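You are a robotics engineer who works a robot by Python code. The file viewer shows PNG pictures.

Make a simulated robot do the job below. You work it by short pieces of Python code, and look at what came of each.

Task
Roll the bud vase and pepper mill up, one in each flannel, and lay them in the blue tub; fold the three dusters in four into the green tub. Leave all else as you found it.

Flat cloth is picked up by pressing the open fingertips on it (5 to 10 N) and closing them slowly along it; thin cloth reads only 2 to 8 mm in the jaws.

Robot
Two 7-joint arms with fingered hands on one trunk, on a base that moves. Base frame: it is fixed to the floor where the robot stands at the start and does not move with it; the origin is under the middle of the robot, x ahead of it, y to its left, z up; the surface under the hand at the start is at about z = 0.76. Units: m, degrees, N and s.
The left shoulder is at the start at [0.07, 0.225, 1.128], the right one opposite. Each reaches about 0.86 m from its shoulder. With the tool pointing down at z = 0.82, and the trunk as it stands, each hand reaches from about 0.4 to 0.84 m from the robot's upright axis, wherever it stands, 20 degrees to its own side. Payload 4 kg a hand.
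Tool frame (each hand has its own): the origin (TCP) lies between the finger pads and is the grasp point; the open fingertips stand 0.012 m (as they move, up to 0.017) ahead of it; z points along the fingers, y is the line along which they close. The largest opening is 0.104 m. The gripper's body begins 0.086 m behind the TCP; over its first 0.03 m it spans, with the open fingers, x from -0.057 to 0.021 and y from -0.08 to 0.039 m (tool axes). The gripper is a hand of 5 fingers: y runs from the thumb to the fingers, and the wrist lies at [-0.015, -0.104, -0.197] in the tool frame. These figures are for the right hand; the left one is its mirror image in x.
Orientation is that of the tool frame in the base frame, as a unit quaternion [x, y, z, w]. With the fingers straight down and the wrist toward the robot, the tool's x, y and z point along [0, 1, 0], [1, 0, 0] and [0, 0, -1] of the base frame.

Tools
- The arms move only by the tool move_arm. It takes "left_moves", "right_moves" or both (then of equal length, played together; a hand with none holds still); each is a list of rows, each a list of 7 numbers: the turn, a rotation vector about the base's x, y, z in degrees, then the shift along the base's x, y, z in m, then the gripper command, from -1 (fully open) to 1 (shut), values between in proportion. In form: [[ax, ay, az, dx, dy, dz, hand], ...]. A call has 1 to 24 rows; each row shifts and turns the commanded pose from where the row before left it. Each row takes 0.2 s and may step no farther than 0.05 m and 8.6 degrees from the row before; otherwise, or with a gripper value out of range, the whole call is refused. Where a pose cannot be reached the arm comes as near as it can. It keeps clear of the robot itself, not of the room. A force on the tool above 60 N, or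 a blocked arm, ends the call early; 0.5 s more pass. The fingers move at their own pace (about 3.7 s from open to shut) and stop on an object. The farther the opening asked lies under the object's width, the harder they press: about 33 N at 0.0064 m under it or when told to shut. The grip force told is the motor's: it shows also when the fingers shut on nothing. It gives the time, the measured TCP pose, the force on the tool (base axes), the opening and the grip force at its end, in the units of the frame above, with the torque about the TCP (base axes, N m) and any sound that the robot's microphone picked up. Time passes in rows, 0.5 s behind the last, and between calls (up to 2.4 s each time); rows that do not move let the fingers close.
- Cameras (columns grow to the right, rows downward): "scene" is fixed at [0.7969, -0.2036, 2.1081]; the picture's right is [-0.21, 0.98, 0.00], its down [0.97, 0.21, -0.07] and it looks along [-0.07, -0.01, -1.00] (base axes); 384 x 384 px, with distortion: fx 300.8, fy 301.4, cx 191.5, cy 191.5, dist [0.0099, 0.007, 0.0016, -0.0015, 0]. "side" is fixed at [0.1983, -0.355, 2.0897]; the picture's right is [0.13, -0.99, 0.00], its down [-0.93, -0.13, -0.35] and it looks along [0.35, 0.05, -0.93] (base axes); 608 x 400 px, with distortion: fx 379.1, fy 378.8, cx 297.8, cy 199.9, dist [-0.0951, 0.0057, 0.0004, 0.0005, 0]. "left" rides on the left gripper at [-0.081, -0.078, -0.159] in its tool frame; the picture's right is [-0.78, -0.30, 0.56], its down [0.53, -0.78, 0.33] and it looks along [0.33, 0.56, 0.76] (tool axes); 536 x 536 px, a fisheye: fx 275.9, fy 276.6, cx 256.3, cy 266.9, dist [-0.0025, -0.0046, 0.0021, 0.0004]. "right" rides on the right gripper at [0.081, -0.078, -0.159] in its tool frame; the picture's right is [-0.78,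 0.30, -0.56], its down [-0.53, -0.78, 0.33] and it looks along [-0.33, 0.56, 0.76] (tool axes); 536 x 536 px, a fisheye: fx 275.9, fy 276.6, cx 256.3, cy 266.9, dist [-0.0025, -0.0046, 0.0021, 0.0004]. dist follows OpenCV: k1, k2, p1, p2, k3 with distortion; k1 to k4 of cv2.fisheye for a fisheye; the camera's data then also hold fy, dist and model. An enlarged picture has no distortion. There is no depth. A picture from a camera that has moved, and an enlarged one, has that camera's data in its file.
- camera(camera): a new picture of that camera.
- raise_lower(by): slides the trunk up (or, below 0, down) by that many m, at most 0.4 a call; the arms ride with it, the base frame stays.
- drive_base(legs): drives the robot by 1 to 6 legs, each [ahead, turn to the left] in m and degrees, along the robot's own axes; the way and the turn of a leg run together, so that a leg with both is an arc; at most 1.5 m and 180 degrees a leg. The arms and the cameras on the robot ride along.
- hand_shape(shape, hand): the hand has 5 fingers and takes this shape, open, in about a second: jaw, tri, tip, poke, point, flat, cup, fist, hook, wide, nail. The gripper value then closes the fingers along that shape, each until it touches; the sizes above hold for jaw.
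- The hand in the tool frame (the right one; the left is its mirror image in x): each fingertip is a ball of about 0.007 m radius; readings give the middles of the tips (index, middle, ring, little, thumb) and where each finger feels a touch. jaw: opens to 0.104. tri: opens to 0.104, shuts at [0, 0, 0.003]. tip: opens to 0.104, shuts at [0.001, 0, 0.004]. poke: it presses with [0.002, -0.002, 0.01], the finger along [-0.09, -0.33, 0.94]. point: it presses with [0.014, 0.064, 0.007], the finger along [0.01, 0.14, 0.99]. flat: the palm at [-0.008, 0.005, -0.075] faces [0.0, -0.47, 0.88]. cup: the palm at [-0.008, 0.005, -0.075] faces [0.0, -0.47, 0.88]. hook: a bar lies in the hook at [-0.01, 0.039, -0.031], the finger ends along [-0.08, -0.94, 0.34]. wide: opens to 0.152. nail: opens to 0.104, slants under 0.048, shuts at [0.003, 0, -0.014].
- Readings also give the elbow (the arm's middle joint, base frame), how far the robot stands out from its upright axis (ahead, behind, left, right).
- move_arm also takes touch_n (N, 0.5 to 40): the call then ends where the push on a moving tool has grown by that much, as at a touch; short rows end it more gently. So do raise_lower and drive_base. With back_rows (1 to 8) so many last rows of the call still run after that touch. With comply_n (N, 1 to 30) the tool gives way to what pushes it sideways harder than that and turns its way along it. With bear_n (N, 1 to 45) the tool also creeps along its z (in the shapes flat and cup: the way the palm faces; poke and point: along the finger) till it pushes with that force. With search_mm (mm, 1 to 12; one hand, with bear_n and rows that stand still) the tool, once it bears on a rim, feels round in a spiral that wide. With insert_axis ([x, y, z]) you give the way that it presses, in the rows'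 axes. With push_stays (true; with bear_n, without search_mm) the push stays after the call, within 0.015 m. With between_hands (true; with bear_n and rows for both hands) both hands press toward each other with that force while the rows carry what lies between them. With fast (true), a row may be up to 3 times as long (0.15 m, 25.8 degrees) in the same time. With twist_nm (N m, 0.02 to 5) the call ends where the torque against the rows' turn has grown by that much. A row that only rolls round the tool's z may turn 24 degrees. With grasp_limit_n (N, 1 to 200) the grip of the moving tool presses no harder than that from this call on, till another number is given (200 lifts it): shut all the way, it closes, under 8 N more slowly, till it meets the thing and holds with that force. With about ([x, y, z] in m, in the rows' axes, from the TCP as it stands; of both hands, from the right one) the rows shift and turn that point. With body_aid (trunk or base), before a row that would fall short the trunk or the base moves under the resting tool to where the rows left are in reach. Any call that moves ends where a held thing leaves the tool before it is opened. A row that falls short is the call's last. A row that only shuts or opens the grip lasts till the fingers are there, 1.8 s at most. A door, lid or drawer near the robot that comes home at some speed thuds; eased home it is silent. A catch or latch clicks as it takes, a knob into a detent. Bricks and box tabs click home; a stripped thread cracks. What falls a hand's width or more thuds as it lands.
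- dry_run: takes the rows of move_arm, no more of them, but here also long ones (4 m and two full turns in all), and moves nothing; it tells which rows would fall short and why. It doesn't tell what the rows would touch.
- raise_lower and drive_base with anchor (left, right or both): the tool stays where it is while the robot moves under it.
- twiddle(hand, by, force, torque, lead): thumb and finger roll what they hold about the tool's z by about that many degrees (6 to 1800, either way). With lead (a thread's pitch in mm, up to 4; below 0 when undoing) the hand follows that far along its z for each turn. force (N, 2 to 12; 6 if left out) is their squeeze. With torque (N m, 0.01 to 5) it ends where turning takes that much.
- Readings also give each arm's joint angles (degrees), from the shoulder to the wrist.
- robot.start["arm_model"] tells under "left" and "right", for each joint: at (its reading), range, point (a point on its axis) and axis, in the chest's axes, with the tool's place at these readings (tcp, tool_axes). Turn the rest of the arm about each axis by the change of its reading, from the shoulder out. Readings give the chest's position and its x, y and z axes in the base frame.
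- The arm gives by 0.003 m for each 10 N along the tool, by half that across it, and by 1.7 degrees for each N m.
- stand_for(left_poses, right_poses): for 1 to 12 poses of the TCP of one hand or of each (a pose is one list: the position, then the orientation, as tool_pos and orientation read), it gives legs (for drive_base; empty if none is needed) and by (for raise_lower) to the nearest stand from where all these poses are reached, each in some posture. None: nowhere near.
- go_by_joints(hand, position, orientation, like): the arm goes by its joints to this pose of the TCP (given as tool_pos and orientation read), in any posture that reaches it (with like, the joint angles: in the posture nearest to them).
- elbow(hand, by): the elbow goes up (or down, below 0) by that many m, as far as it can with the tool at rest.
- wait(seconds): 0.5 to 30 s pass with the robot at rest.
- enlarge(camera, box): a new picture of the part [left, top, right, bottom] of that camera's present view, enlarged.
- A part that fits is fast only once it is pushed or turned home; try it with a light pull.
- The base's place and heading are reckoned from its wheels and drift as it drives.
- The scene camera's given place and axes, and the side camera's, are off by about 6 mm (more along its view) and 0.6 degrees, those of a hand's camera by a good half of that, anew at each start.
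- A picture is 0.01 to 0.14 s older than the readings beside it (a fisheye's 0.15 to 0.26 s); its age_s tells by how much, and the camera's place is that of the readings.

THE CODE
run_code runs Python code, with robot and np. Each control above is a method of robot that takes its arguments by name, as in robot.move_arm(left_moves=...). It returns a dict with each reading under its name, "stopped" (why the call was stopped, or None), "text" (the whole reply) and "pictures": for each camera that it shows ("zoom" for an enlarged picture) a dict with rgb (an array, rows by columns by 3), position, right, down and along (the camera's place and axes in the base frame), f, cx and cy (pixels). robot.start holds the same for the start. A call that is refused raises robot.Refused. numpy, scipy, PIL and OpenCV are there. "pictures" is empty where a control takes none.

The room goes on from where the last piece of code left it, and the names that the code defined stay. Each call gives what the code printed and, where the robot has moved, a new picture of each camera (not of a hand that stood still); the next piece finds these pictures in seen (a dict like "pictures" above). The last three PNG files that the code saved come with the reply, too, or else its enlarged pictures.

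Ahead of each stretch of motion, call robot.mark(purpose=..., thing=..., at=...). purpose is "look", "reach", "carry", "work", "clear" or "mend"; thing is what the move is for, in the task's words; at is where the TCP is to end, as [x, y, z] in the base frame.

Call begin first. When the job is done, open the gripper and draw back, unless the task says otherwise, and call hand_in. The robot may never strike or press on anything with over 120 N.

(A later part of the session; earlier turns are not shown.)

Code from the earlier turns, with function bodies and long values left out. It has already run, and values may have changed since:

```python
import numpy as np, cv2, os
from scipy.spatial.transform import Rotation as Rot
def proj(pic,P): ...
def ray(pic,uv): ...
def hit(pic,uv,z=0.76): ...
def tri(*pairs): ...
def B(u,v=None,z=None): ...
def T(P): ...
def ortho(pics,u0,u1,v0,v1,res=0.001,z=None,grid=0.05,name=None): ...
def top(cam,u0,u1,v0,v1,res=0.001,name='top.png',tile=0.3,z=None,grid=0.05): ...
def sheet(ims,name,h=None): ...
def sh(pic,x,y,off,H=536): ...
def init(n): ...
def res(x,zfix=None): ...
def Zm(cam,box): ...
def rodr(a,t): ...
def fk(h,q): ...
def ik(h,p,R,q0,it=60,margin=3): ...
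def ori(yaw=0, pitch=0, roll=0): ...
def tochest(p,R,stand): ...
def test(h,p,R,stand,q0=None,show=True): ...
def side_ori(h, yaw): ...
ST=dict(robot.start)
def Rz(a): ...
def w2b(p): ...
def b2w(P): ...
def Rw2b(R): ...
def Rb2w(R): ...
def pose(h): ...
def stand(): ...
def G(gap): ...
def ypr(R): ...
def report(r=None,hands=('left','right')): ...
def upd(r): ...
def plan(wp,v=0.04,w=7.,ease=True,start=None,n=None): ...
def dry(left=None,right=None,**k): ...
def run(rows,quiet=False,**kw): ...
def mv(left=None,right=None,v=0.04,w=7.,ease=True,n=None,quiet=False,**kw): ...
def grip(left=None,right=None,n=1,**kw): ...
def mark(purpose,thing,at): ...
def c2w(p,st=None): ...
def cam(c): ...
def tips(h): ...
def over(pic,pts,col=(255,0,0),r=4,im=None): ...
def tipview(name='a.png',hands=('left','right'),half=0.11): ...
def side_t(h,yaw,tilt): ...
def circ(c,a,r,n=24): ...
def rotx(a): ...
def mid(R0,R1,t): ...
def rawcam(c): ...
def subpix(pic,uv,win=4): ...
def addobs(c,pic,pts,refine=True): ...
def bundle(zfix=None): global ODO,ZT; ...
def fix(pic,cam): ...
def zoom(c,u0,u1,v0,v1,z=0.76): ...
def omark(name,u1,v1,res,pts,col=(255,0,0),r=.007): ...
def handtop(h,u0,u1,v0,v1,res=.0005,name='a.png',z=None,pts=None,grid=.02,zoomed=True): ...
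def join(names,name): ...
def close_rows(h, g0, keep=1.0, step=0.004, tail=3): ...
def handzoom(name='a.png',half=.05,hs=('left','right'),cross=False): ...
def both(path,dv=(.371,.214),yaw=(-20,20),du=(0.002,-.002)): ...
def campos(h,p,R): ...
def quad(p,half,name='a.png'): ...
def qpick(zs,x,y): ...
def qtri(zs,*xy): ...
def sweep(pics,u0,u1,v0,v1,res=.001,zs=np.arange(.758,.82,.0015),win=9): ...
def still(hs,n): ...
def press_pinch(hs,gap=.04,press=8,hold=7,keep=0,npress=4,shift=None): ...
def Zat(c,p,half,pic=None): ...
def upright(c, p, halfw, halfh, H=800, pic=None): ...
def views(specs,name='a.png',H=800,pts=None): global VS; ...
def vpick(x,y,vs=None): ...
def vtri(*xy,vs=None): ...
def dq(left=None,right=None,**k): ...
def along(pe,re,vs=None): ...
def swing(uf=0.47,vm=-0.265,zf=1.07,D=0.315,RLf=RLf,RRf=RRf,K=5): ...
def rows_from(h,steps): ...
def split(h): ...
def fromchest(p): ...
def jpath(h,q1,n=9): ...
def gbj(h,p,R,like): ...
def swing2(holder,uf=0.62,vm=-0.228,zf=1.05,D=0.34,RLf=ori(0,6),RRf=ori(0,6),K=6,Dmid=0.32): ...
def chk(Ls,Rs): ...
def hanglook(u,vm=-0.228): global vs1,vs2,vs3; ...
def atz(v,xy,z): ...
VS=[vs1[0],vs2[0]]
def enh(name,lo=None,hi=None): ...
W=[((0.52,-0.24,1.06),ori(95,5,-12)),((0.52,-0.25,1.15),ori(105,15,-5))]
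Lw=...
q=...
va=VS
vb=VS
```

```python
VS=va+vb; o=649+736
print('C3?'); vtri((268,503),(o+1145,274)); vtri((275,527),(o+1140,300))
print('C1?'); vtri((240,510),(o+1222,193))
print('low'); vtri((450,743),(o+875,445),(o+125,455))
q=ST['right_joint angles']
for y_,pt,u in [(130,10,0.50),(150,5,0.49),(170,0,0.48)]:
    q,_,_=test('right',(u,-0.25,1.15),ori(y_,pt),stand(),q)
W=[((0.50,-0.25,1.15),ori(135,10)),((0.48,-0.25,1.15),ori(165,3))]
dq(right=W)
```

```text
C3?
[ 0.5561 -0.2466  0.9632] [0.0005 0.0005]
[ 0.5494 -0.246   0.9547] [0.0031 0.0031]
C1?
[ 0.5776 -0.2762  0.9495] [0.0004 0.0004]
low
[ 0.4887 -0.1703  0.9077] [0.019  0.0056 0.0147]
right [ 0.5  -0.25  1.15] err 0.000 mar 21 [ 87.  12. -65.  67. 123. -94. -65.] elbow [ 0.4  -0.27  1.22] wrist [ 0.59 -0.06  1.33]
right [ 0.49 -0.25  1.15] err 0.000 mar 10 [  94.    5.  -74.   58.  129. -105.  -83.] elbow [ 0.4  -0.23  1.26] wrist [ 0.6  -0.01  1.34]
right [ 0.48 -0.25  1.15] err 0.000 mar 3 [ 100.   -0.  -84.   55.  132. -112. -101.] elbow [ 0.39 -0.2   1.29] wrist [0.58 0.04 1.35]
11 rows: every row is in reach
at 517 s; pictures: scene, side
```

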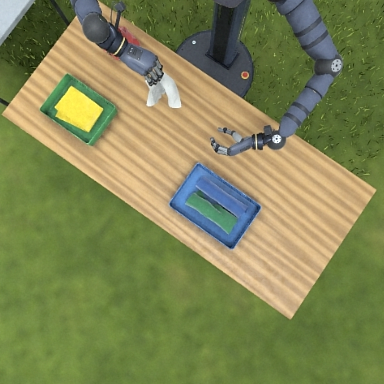

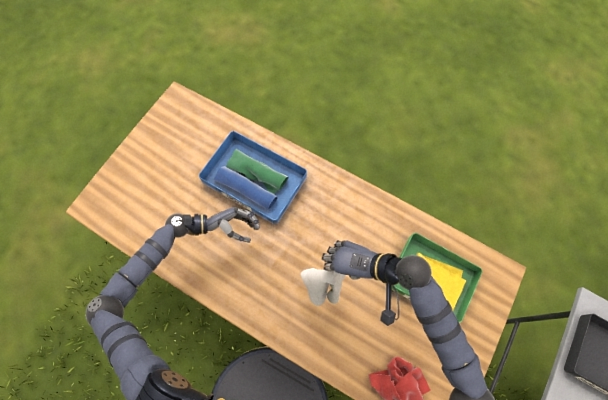

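```python
W=[((0.505,-0.25,1.15),ori(135,10)),((0.49,-0.25,1.15),ori(160,4))]
Lw=[((0.52,-0.03,0.975),side_t('left',-95,12)),((0.52,-0.08,0.98),side_t('left',-100,10))]
if dq(Lw,W):
    mark('mend','white duster',(0.51,-0.225,0.98))
    r=mv(Lw,W,v=0.015,w=5)
```

```text
10 rows: every row is in reach
left p [ 0.5198 -0.0793  0.9799] ypr [ -9.9   0.3 -79.9] F [-5.   1.7  0.6] gap 0.0323 gf 0.1 q [ 18.  51. -24.  86. 136. -52.  -5.] elb [0.14 0.17 1.03]
right p [ 0.4895 -0.2502  1.1504] ypr [160.1   4.3  -0.2] F [ 0.8  0.8 -0.6] gap 0.0081 gf 5.8 q [  96.    1.  -78.   52.  130. -111.  -94.] elb [ 0.41 -0.51  1.27]
  > left joints allow a turn about the tool's z of: [80.0, -150.0]
  > right joints allow a turn about the tool's z of: [250.0, -20.0]
at 520 s; pictures: scene, right, left, side
```

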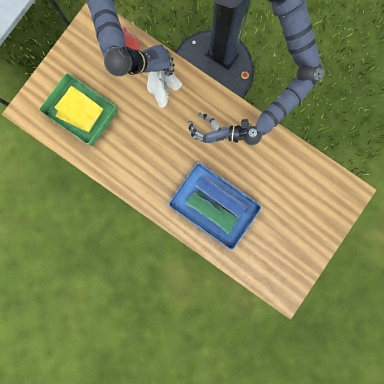

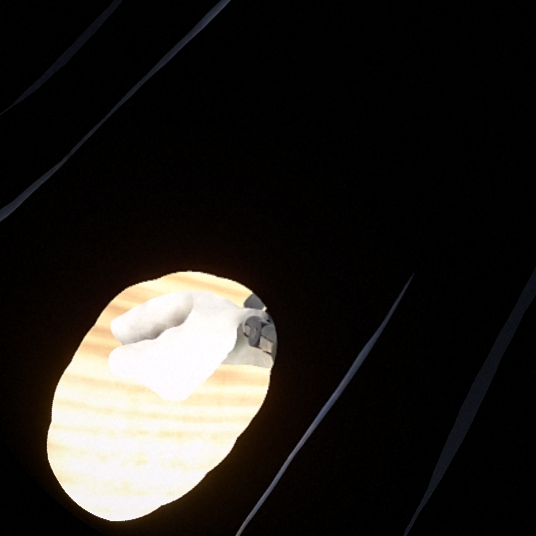

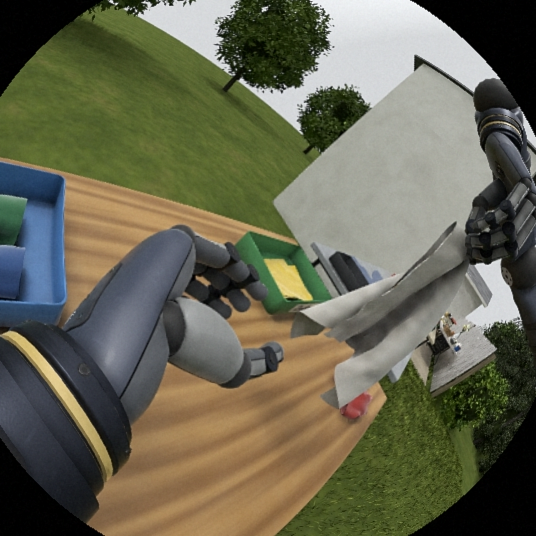

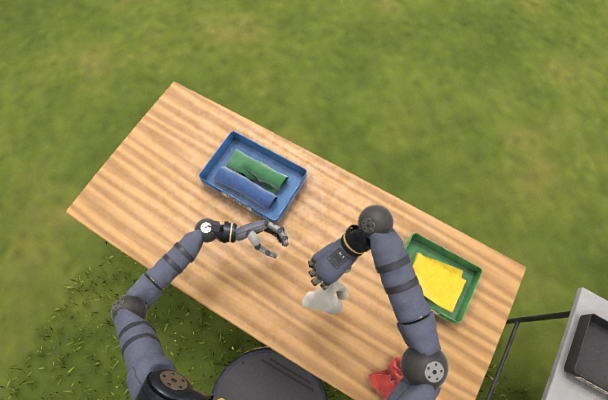

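```python
views([('left',(0.51,-0.22,0.97),0.09,0.10),('scene',(0.51,-0.22,0.96),0.09,0.09)],'a.png',H=800); va=VS
views([('side',(0.50,-0.22,0.95),0.09,0.09),('right',(0.50,-0.22,0.97),0.1,0.1)],'b.png',H=700); vb=VS
```

```text
[720, 800]
[700, 700]
at 521 s; pictures: a.png, b.png
```

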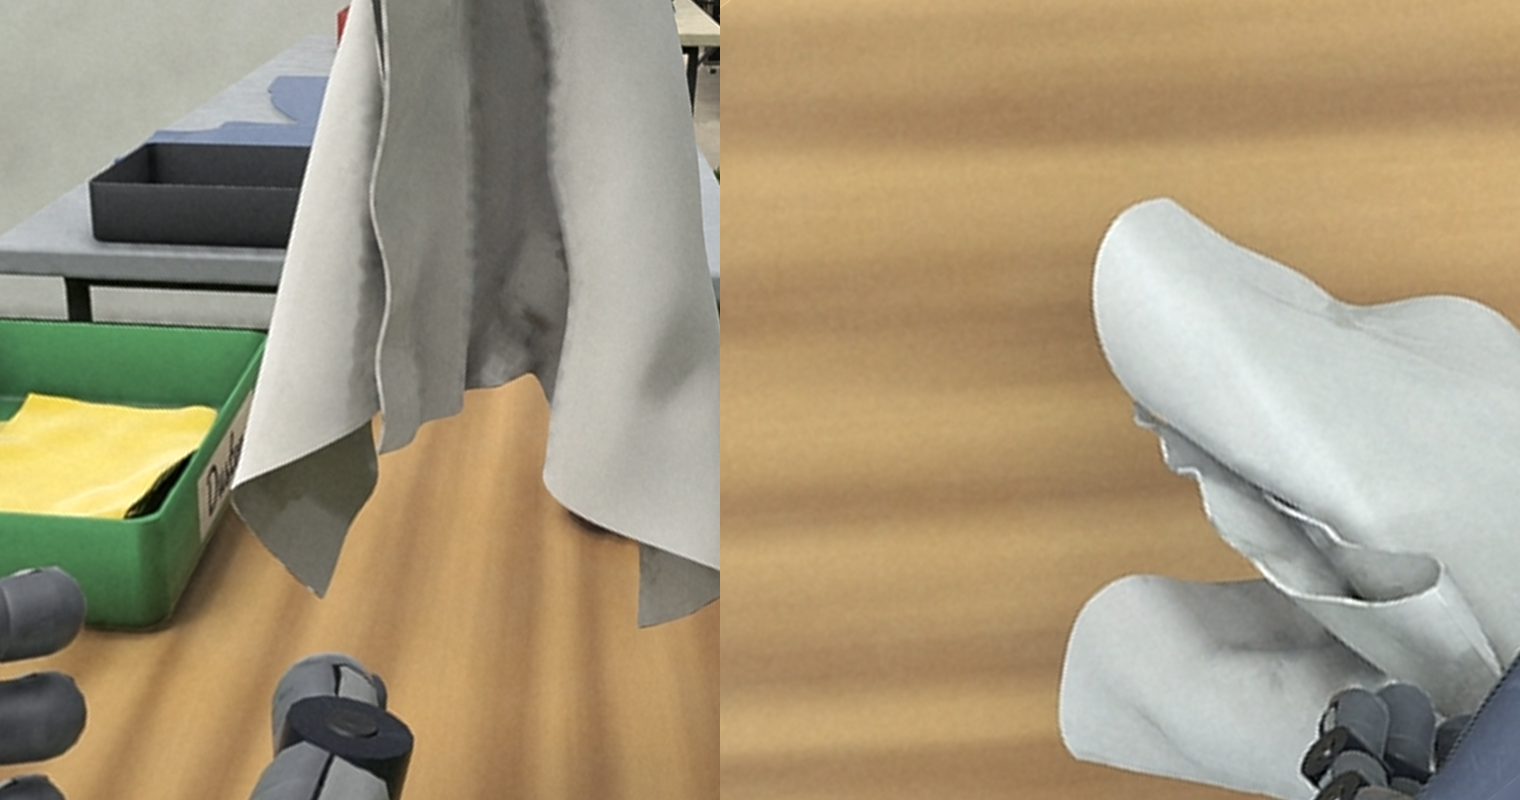

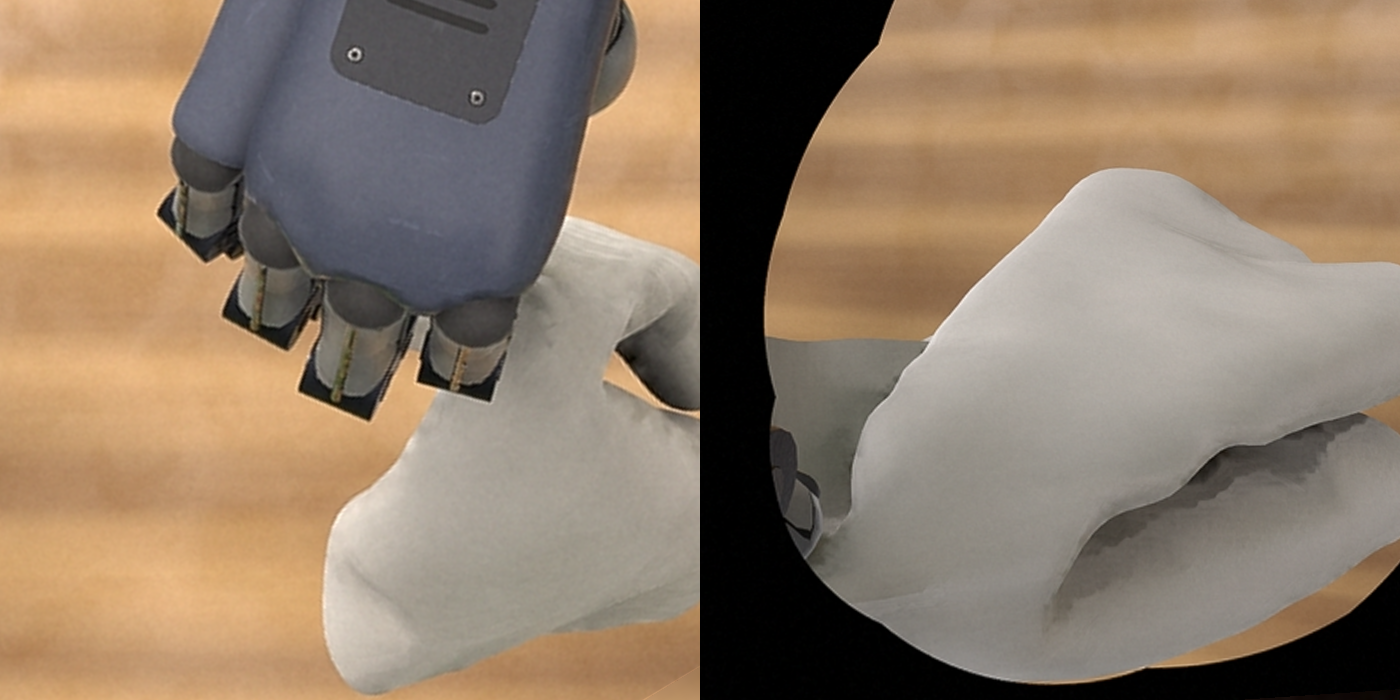

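```python
VS=va
C3=vtri((381,452),(1135,418))
views([('left',C3+[0,0,0.005],0.035,0.035),('scene',C3+[0,0,0.005],0.035,0.035)],'a.png',H=750); va=VS
```

```text
[ 0.5045 -0.2252  0.954 ] [0.0007 0.0007]
[750, 750]
at 521 s; pictures: a.png
```

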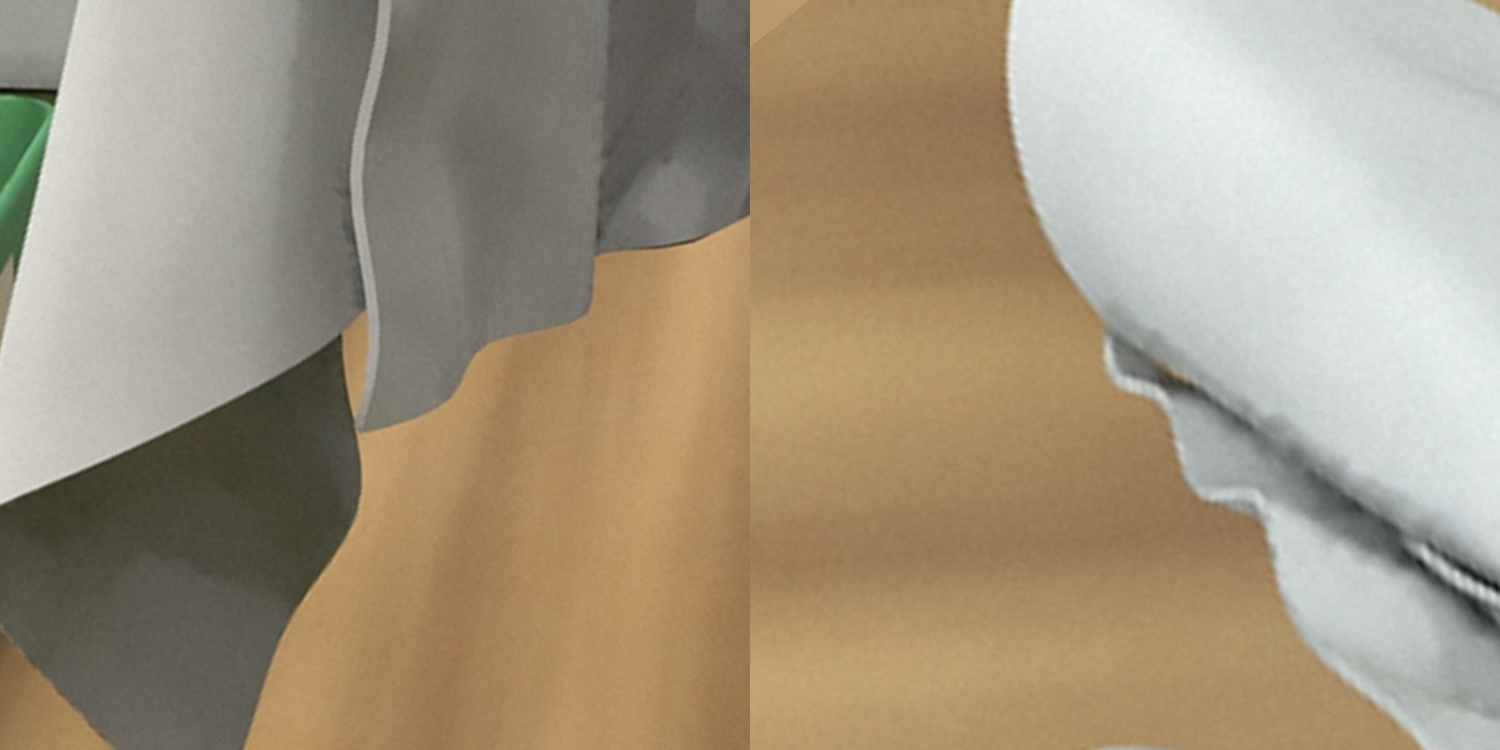

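```python
Rt=side_t('left',-115,8); ap=Rt[:,2]; tg=np.array([0.4975,-0.2365,0.971])
Lw=[(tg-ap*0.07,Rt,G(0.022)),(tg,Rt,G(0.022))]
if dq(Lw):
    r=mv(Lw,v=0.014)
```

```text
6 rows: every row is in reach
left p [ 0.4979 -0.237   0.9706] ypr [-25.1  -0.5 -81.8] F [-4.1  3.1  0.3] gap 0.0222 gf 0.1 q [ 28.  38. -39.  88. 127. -52.   1.] elb [0.2  0.11 1.  ]
  > left joints allow a turn about the tool's z of: [90.0, -150.0]
at 524 s; pictures: scene, left, side
```

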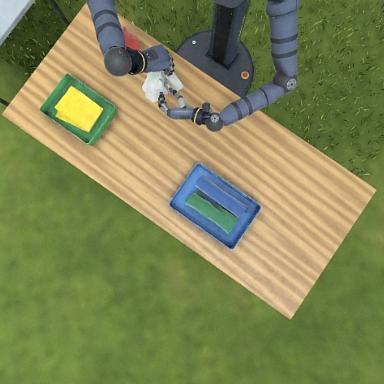

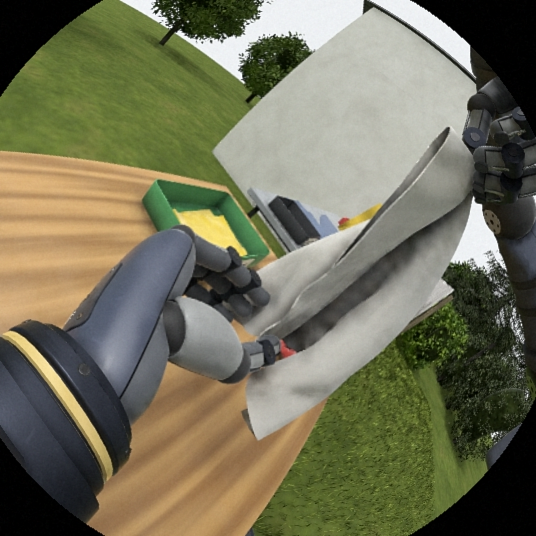

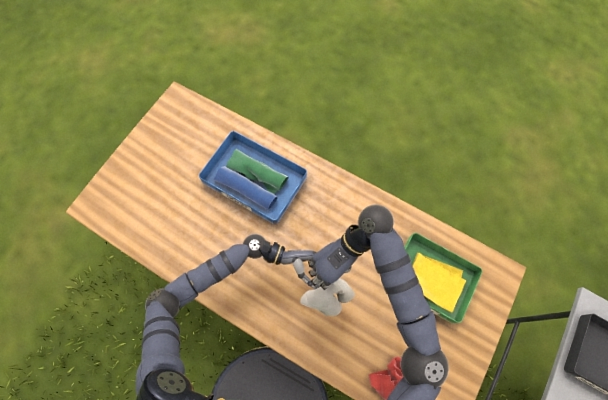

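```python
views([('left',tg,0.04,0.04),('scene',tg,0.045,0.045)],'a.png',H=750); va=VS
print(tips('left'))
```

```text
[750, 750]
[[ 0.5121 -0.2486  0.9765]
 [ 0.5127 -0.2474  0.9589]
 [ 0.5157 -0.2419  0.943 ]
 [ 0.5237 -0.2296  0.9305]
 [ 0.4793 -0.2322  0.9706]]
at 526 s; pictures: a.png
```

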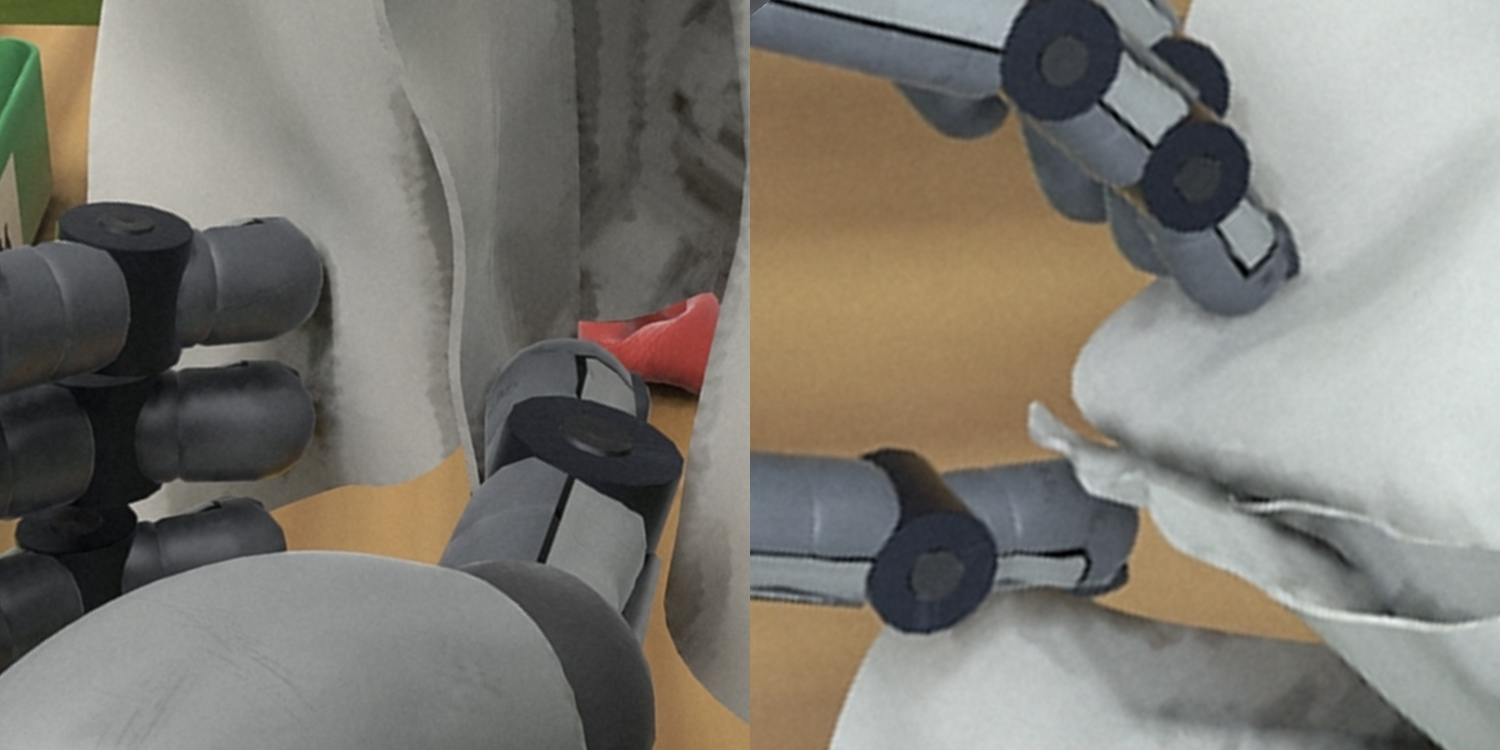

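```python
Lw=[(tg-ap*0.07,Rt,G(0.032)),((0.50,-0.11,0.95),side_t('left',-95,-10)),((0.47,-0.10,0.93),side_t('left',-75,-28))]
W=[((0.49,-0.25,1.15),ori(160,4)),((0.51,-0.25,1.19),ori(130,12)),((0.53,-0.25,1.23),ori(90,20))]
q=ST['left_joint angles']
for l in Lw: q,_,_=test('left',l[0],l[1],stand(),q)
for ph,ti in ((-75,-35),(-50,-35),(-30,-35)): q,_,_=test('left',(0.53,-0.27,1.0),side_t('left',ph,ti),stand(),q)
if dq(Lw,W):
    r=mv(Lw,W,v=0.018,w=6)
```

```text
left [ 0.527 -0.174  0.981] err 0.000 mar 41 [ 25.  27. -14.  79. 111. -74.   6.] elbow [0.21 0.37 0.97] wrist [0.52 0.34 0.99]
left [ 0.5  -0.11  0.95] err 0.000 mar 38 [  5.  15.  12.  84. 111. -72.   5.] elbow [0.12 0.31 0.91] wrist [0.42 0.39 0.9 ]
left [ 0.47 -0.1   0.93] err 0.000 mar 21 [ -7.  -2.  21.  87. 121. -65.  -5.] elbow [0.05 0.22 0.9 ] wrist [0.33 0.33 0.82]
left [ 0.53 -0.27  1.  ] err 0.000 mar 13 [ -2. -10.  -3.  90. 126. -41. -16.] elbow [0.08 0.17 0.9 ] wrist [0.39 0.15 0.87]
left [ 0.53 -0.27  1.  ] err 0.008 mar 3 [ -9. -20.  -5.  92. 149. -33. -57.] elbow [0.04 0.11 0.92] wrist [0.35 0.08 0.87]
left [ 0.53 -0.27  1.  ] err 0.141 mar 3 [-11. -20.  -3.  88. 161. -41. -89.] elbow [0.03 0.11 0.92] wrist [0.33 0.09 0.84]
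14 rows: every row is in reach
left p [ 0.4703 -0.1001  0.9299] ypr [  15.4    0.2 -118.1] F [-6.3  3.  -0.4] gap 0.0315 gf 0.0 q [-10.  13.   5.  87. 143. -53. -18.] elb [ 0.03 -0.01  0.91]
right p [ 0.5299 -0.2501  1.2303] ypr [90.  19.9  0. ] F [-2.   0.7 -1.6] gap 0.0081 gf 5.4 q [100.  28. -78.  85. 127. -58. -34.] elb [ 0.38 -0.66  1.28]
  > left joints allow a turn about the tool's z of: [80.0, -170.0]
  > right joints allow a turn about the tool's z of: [210.0, -80.0]
at 530 s; pictures: scene, right, left, side
```

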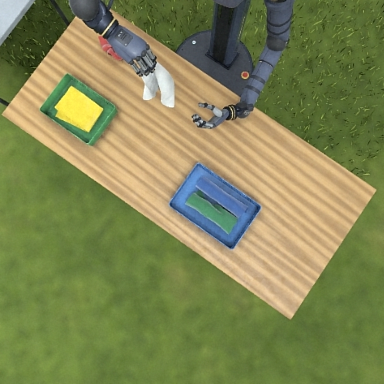

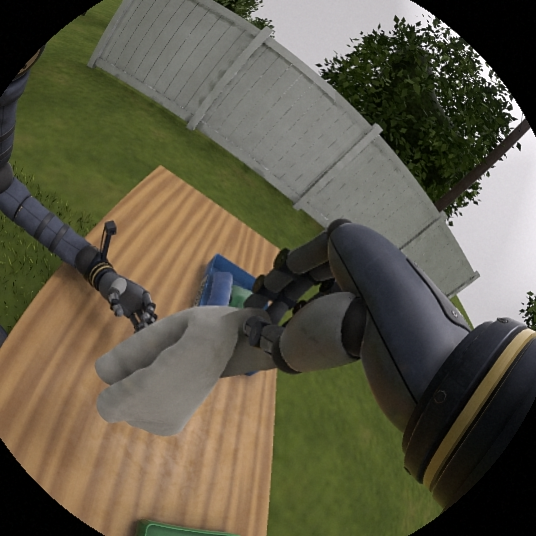

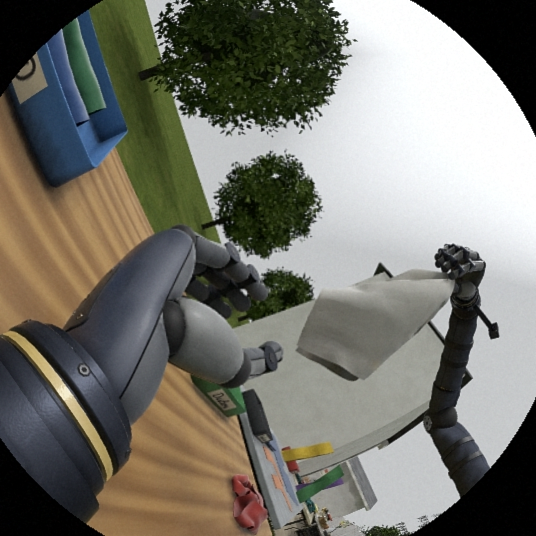

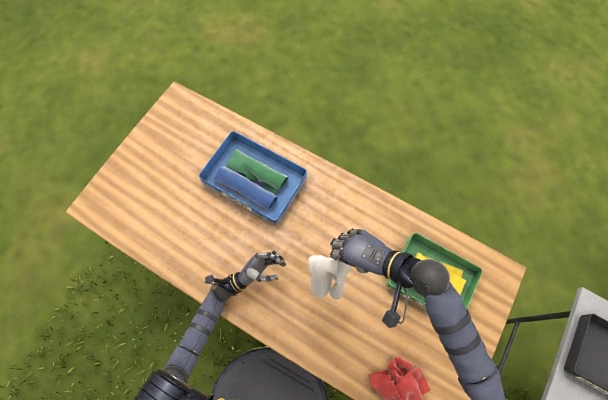

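```python
views([('left',(0.52,-0.25,1.02),0.10,0.09),('scene',(0.52,-0.25,1.0),0.10,0.10)],'a.png',H=750); va=VS
views([('side',(0.52,-0.25,1.0),0.10,0.10),('right',(0.52,-0.25,1.02),0.11,0.11)],'b.png',H=700); vb=VS
```

```text
[833, 750]
[700, 700]
at 530 s; pictures: a.png, b.png
```

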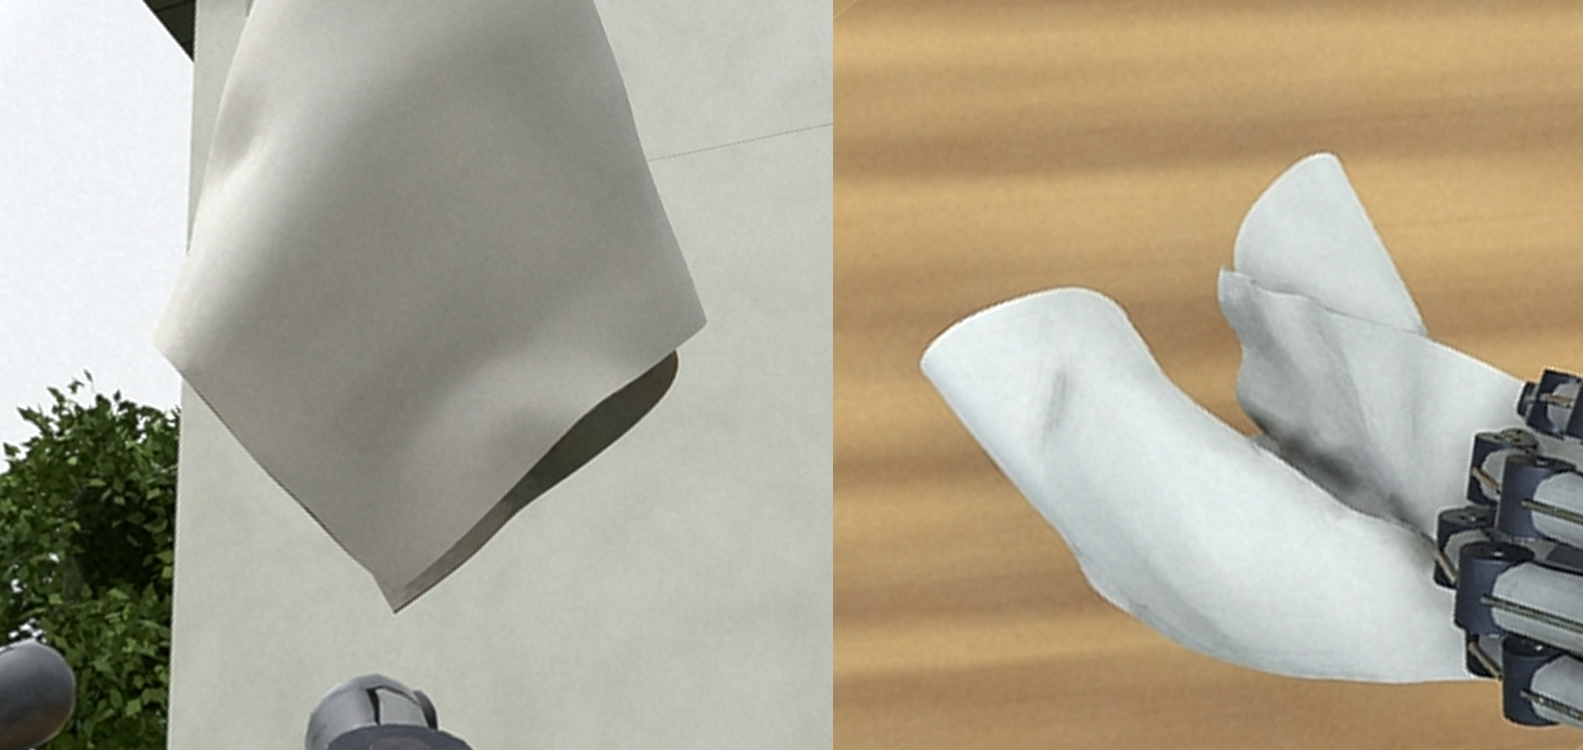

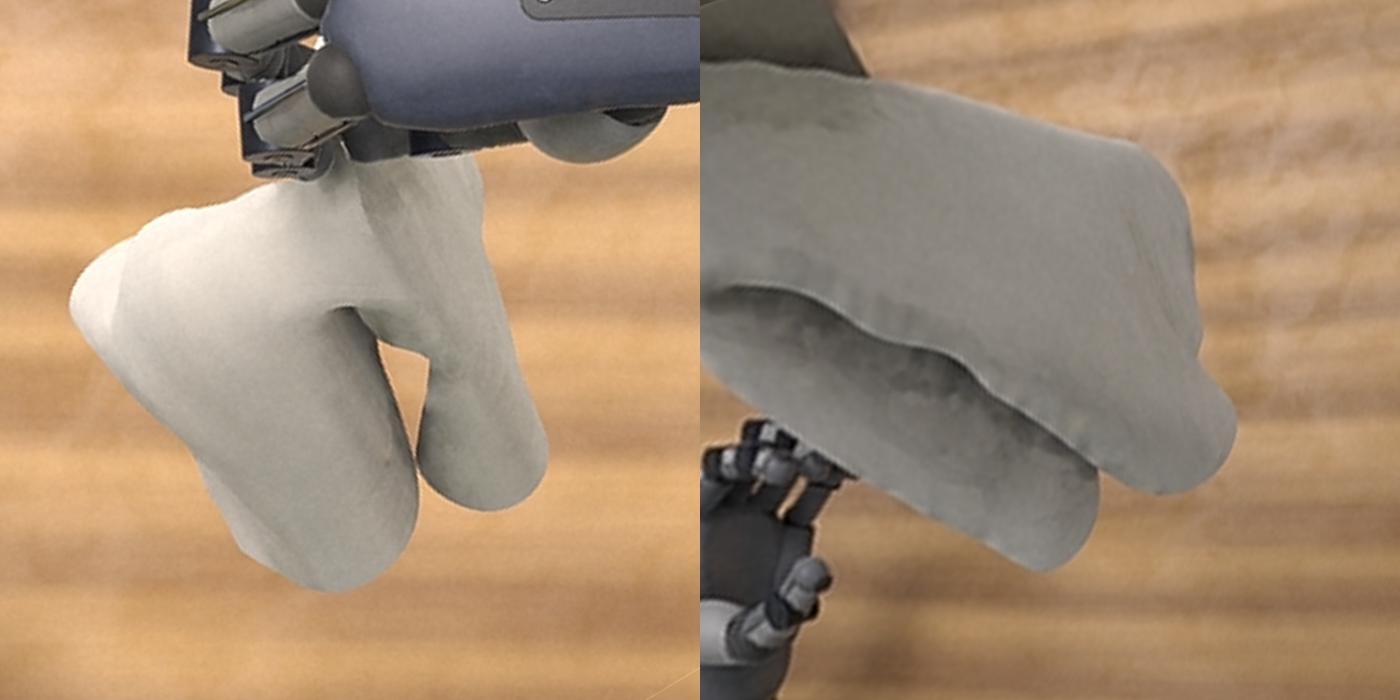

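```python
VS=va+vb; o=833+750
C4=vtri((395,610),(o+240,548)); vtri((395,610),(1087,580)); vtri((372,572),(1087,580))
print('short edge fold'); vtri((155,343),(921,362),(o+70,295))
print('long edge fold'); vtri((706,320),(o+330,590))
pR,RR=pose('right'); print(pR)
W=[((0.555,-0.255,1.23),ori(45,28)),((0.58,-0.26,1.225),ori(0,35))]
dq(right=W)
```

```text
[ 0.4827 -0.2092  0.956 ] [0.0163 0.0163]
[ 0.4781 -0.2127  0.9674] [0.0238 0.0238]
[ 0.481 -0.21   0.975] [0.0244 0.0244]
short edge fold
[ 0.5331 -0.1696  1.0099] [0.0003 0.0014 0.0013]
long edge fold
[ 0.4471 -0.2451  1.0215] [0.0013 0.0013]
[ 0.5299 -0.2501  1.2303]
15 rows: every row is in reach
at 530 s; pictures: scene, side
```

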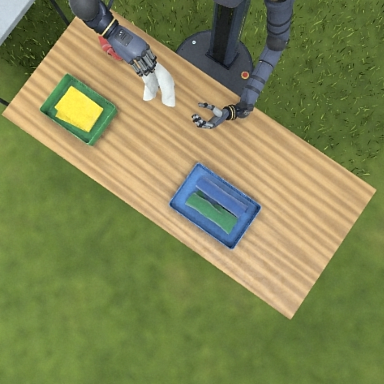

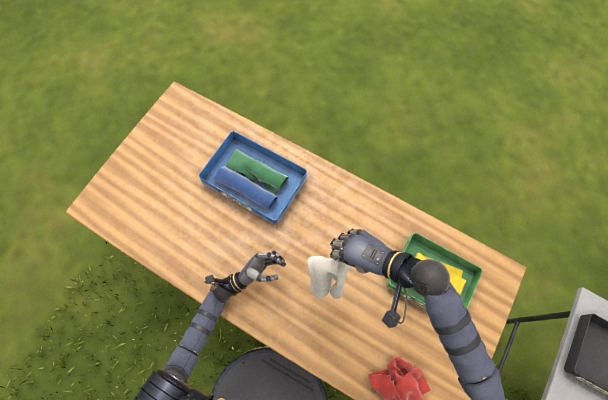

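```python
v_old=va[0]; p_old,R_old=pose('right')
for pt,z,u in ((20,1.23,0.56),(20,1.21,0.56),(28,1.23,0.56)):
    W=[((0.545,-0.255,z),ori(40,pt)),((u,-0.26,z),ori(-10,pt))]
    if dq(right=W): break
print(pt,z)
r=mv(right=W,w=6)
```

```text
16 rows: every row is in reach
20 1.23
right p [ 0.5604 -0.2596  1.2299] ypr [-10.2  20.1   0. ] F [ 0.8  1.1 -0.2] gap 0.0081 gf 5.3 q [ 132.    6. -108.   98.   73.  -83.  103.] elb [ 0.33 -0.54  1.44]
  > right joints allow a turn about the tool's z of: [80.0, -180.0]
at 535 s; pictures: scene, right, side
```

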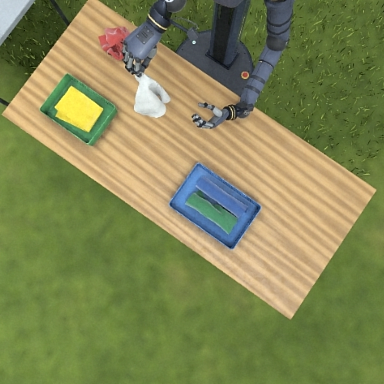

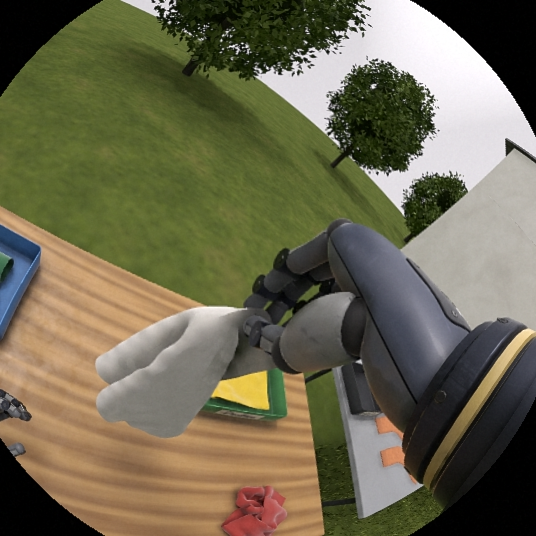

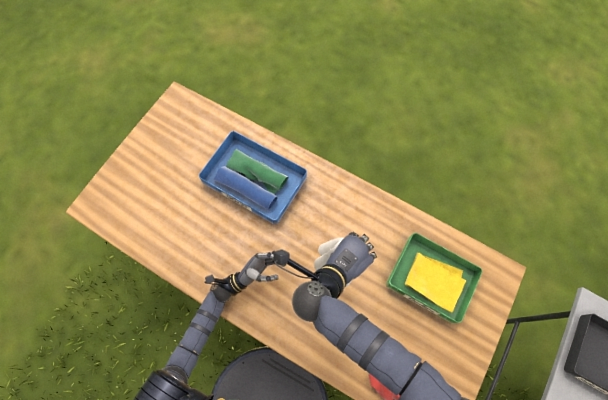

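```python
p_new,R_new=pose('right'); c=p_new+[0,0.02,-0.24]
views([('left',c,0.09,0.08),('scene',c,0.10,0.10)],'a.png',H=750); va=VS
views([('side',c,0.10,0.10),('right',c,0.11,0.11)],'b.png',H=700); vb=VS
```

```text
[843, 750]
[700, 700]
at 536 s; pictures: a.png, b.png
```

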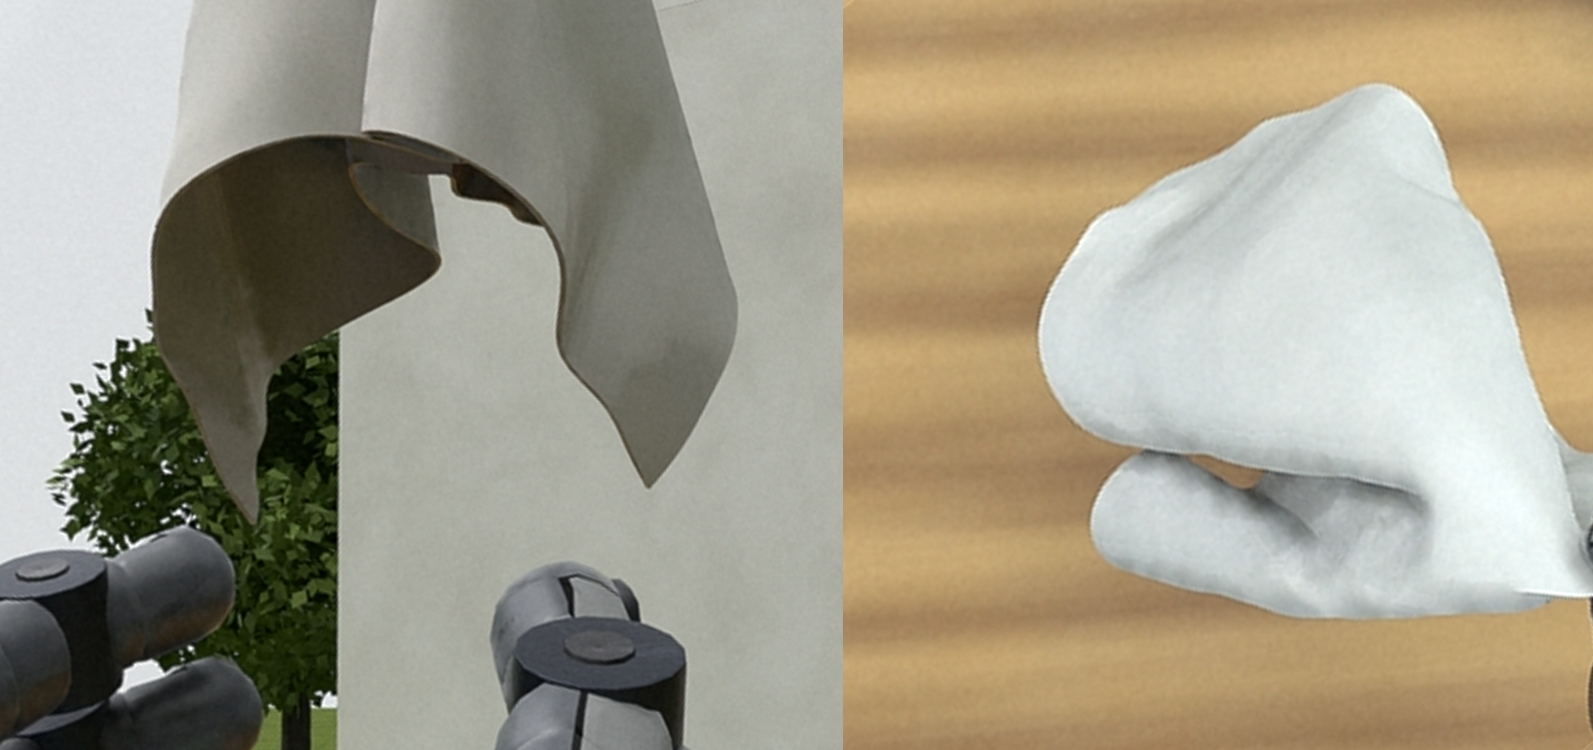

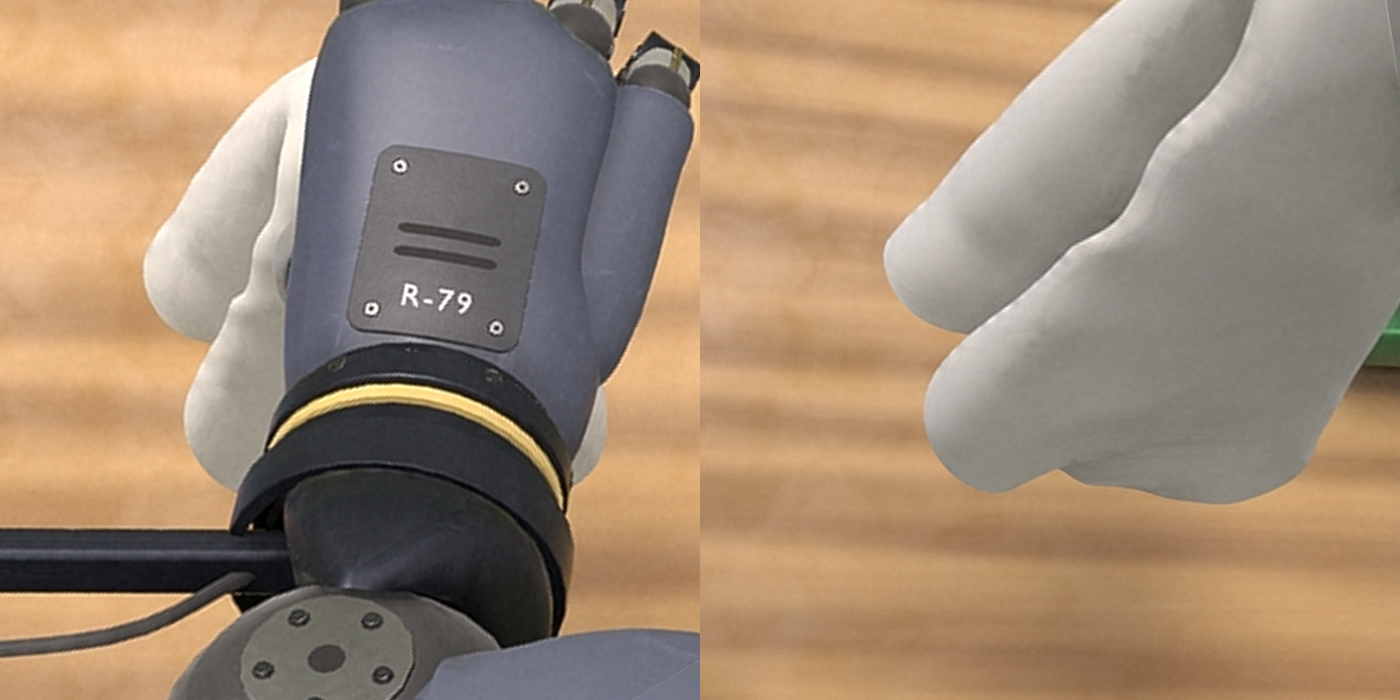

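```python
Rm=R_new@R_old.T
def moved(v):
    w=dict(v); w['position']=B(p_new+Rm@(T(v['position'])-p_old))
    for k in('right','down','along'): w[k]=B(Rm@T(v[k]))
    return w
vo=moved(v_old); VS=[va[0],vo]; o=va[0]['rgb'].shape[1]
C4=vtri((253,523),(o+395,610))
print('long edge'); lg=[(o+x,y) for x,y in [(395,610),(408,583),(450,545),(500,500),(545,455),(590,410),(640,375),(680,345),(706,320)]]
Pl=along([(235,495),(205,440),(180,385),(160,345),(152,280),(160,215)],lg)
print('short edge'); sh=[(o+x,y) for x,y in [(395,610),(372,572),(320,520),(260,460),(200,395),(155,343)]]
Ps=along([(257,490),(262,440),(268,380),(300,350),(370,310),(438,262)],sh)
print('check fold',vtri((438,262),(o+155,343)))
```

```text
[ 0.6067 -0.2389  0.9597] [0.0008 0.0008]
long edge
(235, 495) [ 0.607  -0.2329  0.9666] [0.0002 0.0002]
(205, 440) [ 0.6052 -0.221   0.9772] [0.0001 0.0001]
(180, 385) [ 0.6025 -0.21    0.9878] [0. 0.]
(160, 345) [ 0.6013 -0.2025  0.9951] [0.0001 0.0001]
(152, 280) [ 0.5929 -0.1911  1.0061] [0.0001 0.0001]
(160, 215) [ 0.5823 -0.1823  1.0162] [0.0001 0.0001]
short edge
(257, 490) [ 0.6115 -0.2453  0.969 ] [0.0001 0.0001]
(262, 440) [ 0.6205 -0.257   0.9826] [0.0001 0.0001]
(268, 380) [ 0.6316 -0.2715  1.0003] [0.0001 0.0001]
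(300, 350) [ 0.6284 -0.2801  1.0089] [0. 0.]
(370, 310) [ 0.6145 -0.2918  1.0187] [0.0009 0.0009]
(438, 262) [ 0.5978 -0.3003  1.0273] [0.0043 0.0043]
[ 0.5978 -0.3003  1.0273] [0.0043 0.0043]
check fold [ 0.5978 -0.3003  1.0273]
at 536 s; pictures: none, as the robot has not moved
```

```python
l=Pl[2]-C4; l/=np.linalg.norm(l); s=Ps[1]-C4; s/=np.linalg.norm(s); print(l,s,l@s)
x=-l; z=s-(s@l)*l; z/=np.linalg.norm(z); Rid=np.stack([x,np.cross(z,x),z],1); print(np.round(Rid,2))
gp=C4+0.018*l+0.019*z
R0=side_t('left',-72,-10)
for t in (0.4,0.6,0.8,1.0):
    Rt=mid(R0,Rid,t); print(t,np.round(Rt[:,2],2),'mismatch',np.degrees(Rot.from_matrix(Rid@Rt.T).magnitude()).round())
    test('left',gp,Rt,stand(),ST['left_joint angles']); test('left',gp-0.07*Rt[:,2],Rt,stand(),ST['left_joint angles'])
    dq([(gp-0.07*Rt[:,2],Rt),(gp,Rt)])
```

```text
[-0.1026  0.7137  0.6929] [ 0.4291 -0.5608  0.7081] 0.046313347186536034
[[ 0.1   0.89  0.43]
 [-0.71  0.37 -0.59]
 [-0.69 -0.25  0.68]]
0.4 [ 0.36 -0.84  0.4 ] mismatch 23.0
left [ 0.613 -0.237  0.985] err 0.000 mar 20 [  8.  -3.  -4.  85. 114. -28.  -3.] elbow [0.13 0.2  0.9 ] wrist [0.44 0.18 0.9 ]
left [ 0.588 -0.178  0.957] err 0.000 mar 21 [  4.  -2.   5.  85. 115. -38.  -3.] elbow [0.11 0.22 0.9 ] wrist [0.42 0.24 0.87]
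7 rows: every row is in reach
0.6 [ 0.39 -0.77  0.5 ] mismatch 15.0
left [ 0.613 -0.237  0.985] err 0.000 mar 15 [  7.  -8.  -1.  83. 120. -30.  -8.] elbow [0.13 0.18 0.91] wrist [0.44 0.16 0.89]
left [ 0.586 -0.183  0.95 ] err 0.000 mar 16 [  3.  -7.   7.  82. 120. -40.  -7.] elbow [0.11 0.19 0.9 ] wrist [0.41 0.22 0.85]
7 rows: every row is in reach
0.8 [ 0.41 -0.69  0.6 ] mismatch 8.0
left [ 0.613 -0.237  0.985] err 0.000 mar 10 [  7. -13.   2.  81. 126. -32. -12.] elbow [0.13 0.15 0.91] wrist [0.44 0.15 0.88]
left [ 0.584 -0.189  0.943] err 0.000 mar 12 [  3. -11.   9.  79. 126. -42. -11.] elbow [0.11 0.17 0.91] wrist [0.41 0.2  0.83]
7 rows: every row is in reach
1.0 [ 0.43 -0.59  0.68] mismatch 0.0
left [ 0.613 -0.237  0.985] err 0.000 mar 6 [  7. -17.   4.  78. 131. -34. -15.] elbow [0.13 0.13 0.92] wrist [0.43 0.13 0.87]
left [ 0.583 -0.196  0.938] err 0.000 mar 8 [  3. -15.  10.  76. 131. -43. -14.] elbow [0.11 0.14 0.91] wrist [0.4  0.17 0.82]
7 rows: every row is in reach
at 536 s; pictures: scene, side
```

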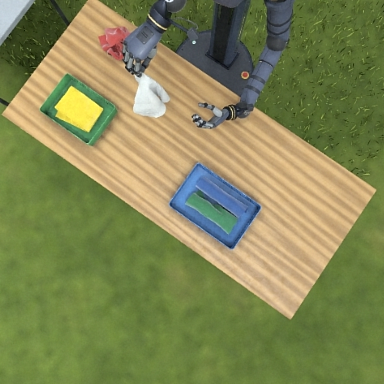

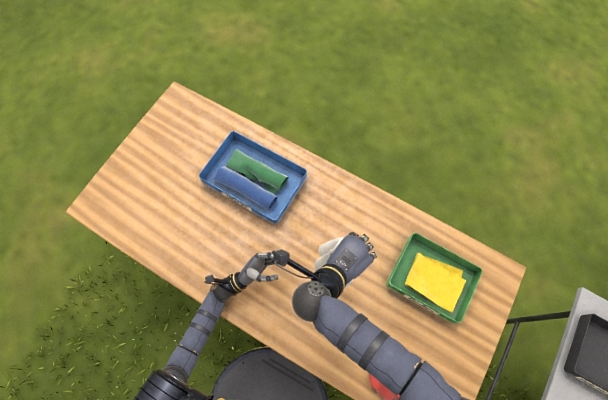

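```python
Rt=mid(R0,Rid,0.7); tg=gp-0.004*Rt[:,2]
Lw=[(tg-0.065*Rt[:,2],Rt,G(0.028)),(tg,Rt,G(0.028))]
if dq(Lw):
    mark('mend','white duster',tg)
    r=mv(Lw,v=0.017)
    views([('left',tg,0.045,0.045),('scene',tg,0.05,0.05)],'a.png',H=700); va=VS
```

```text
7 rows: every row is in reach
left p [ 0.6112 -0.2342  0.9829] ypr [  21.7   -9.6 -124.1] F [-7.   1.2 -1. ] gap 0.0284 gf 0.0 q [  8.  -1. -10.  82. 145. -25. -23.] elb [ 0.13 -0.09  0.9 ]
  > left joints allow a turn about the tool's z of: [10.0, -160.0]
[700, 699]
at 540 s; pictures: scene, left, side, a.png
```

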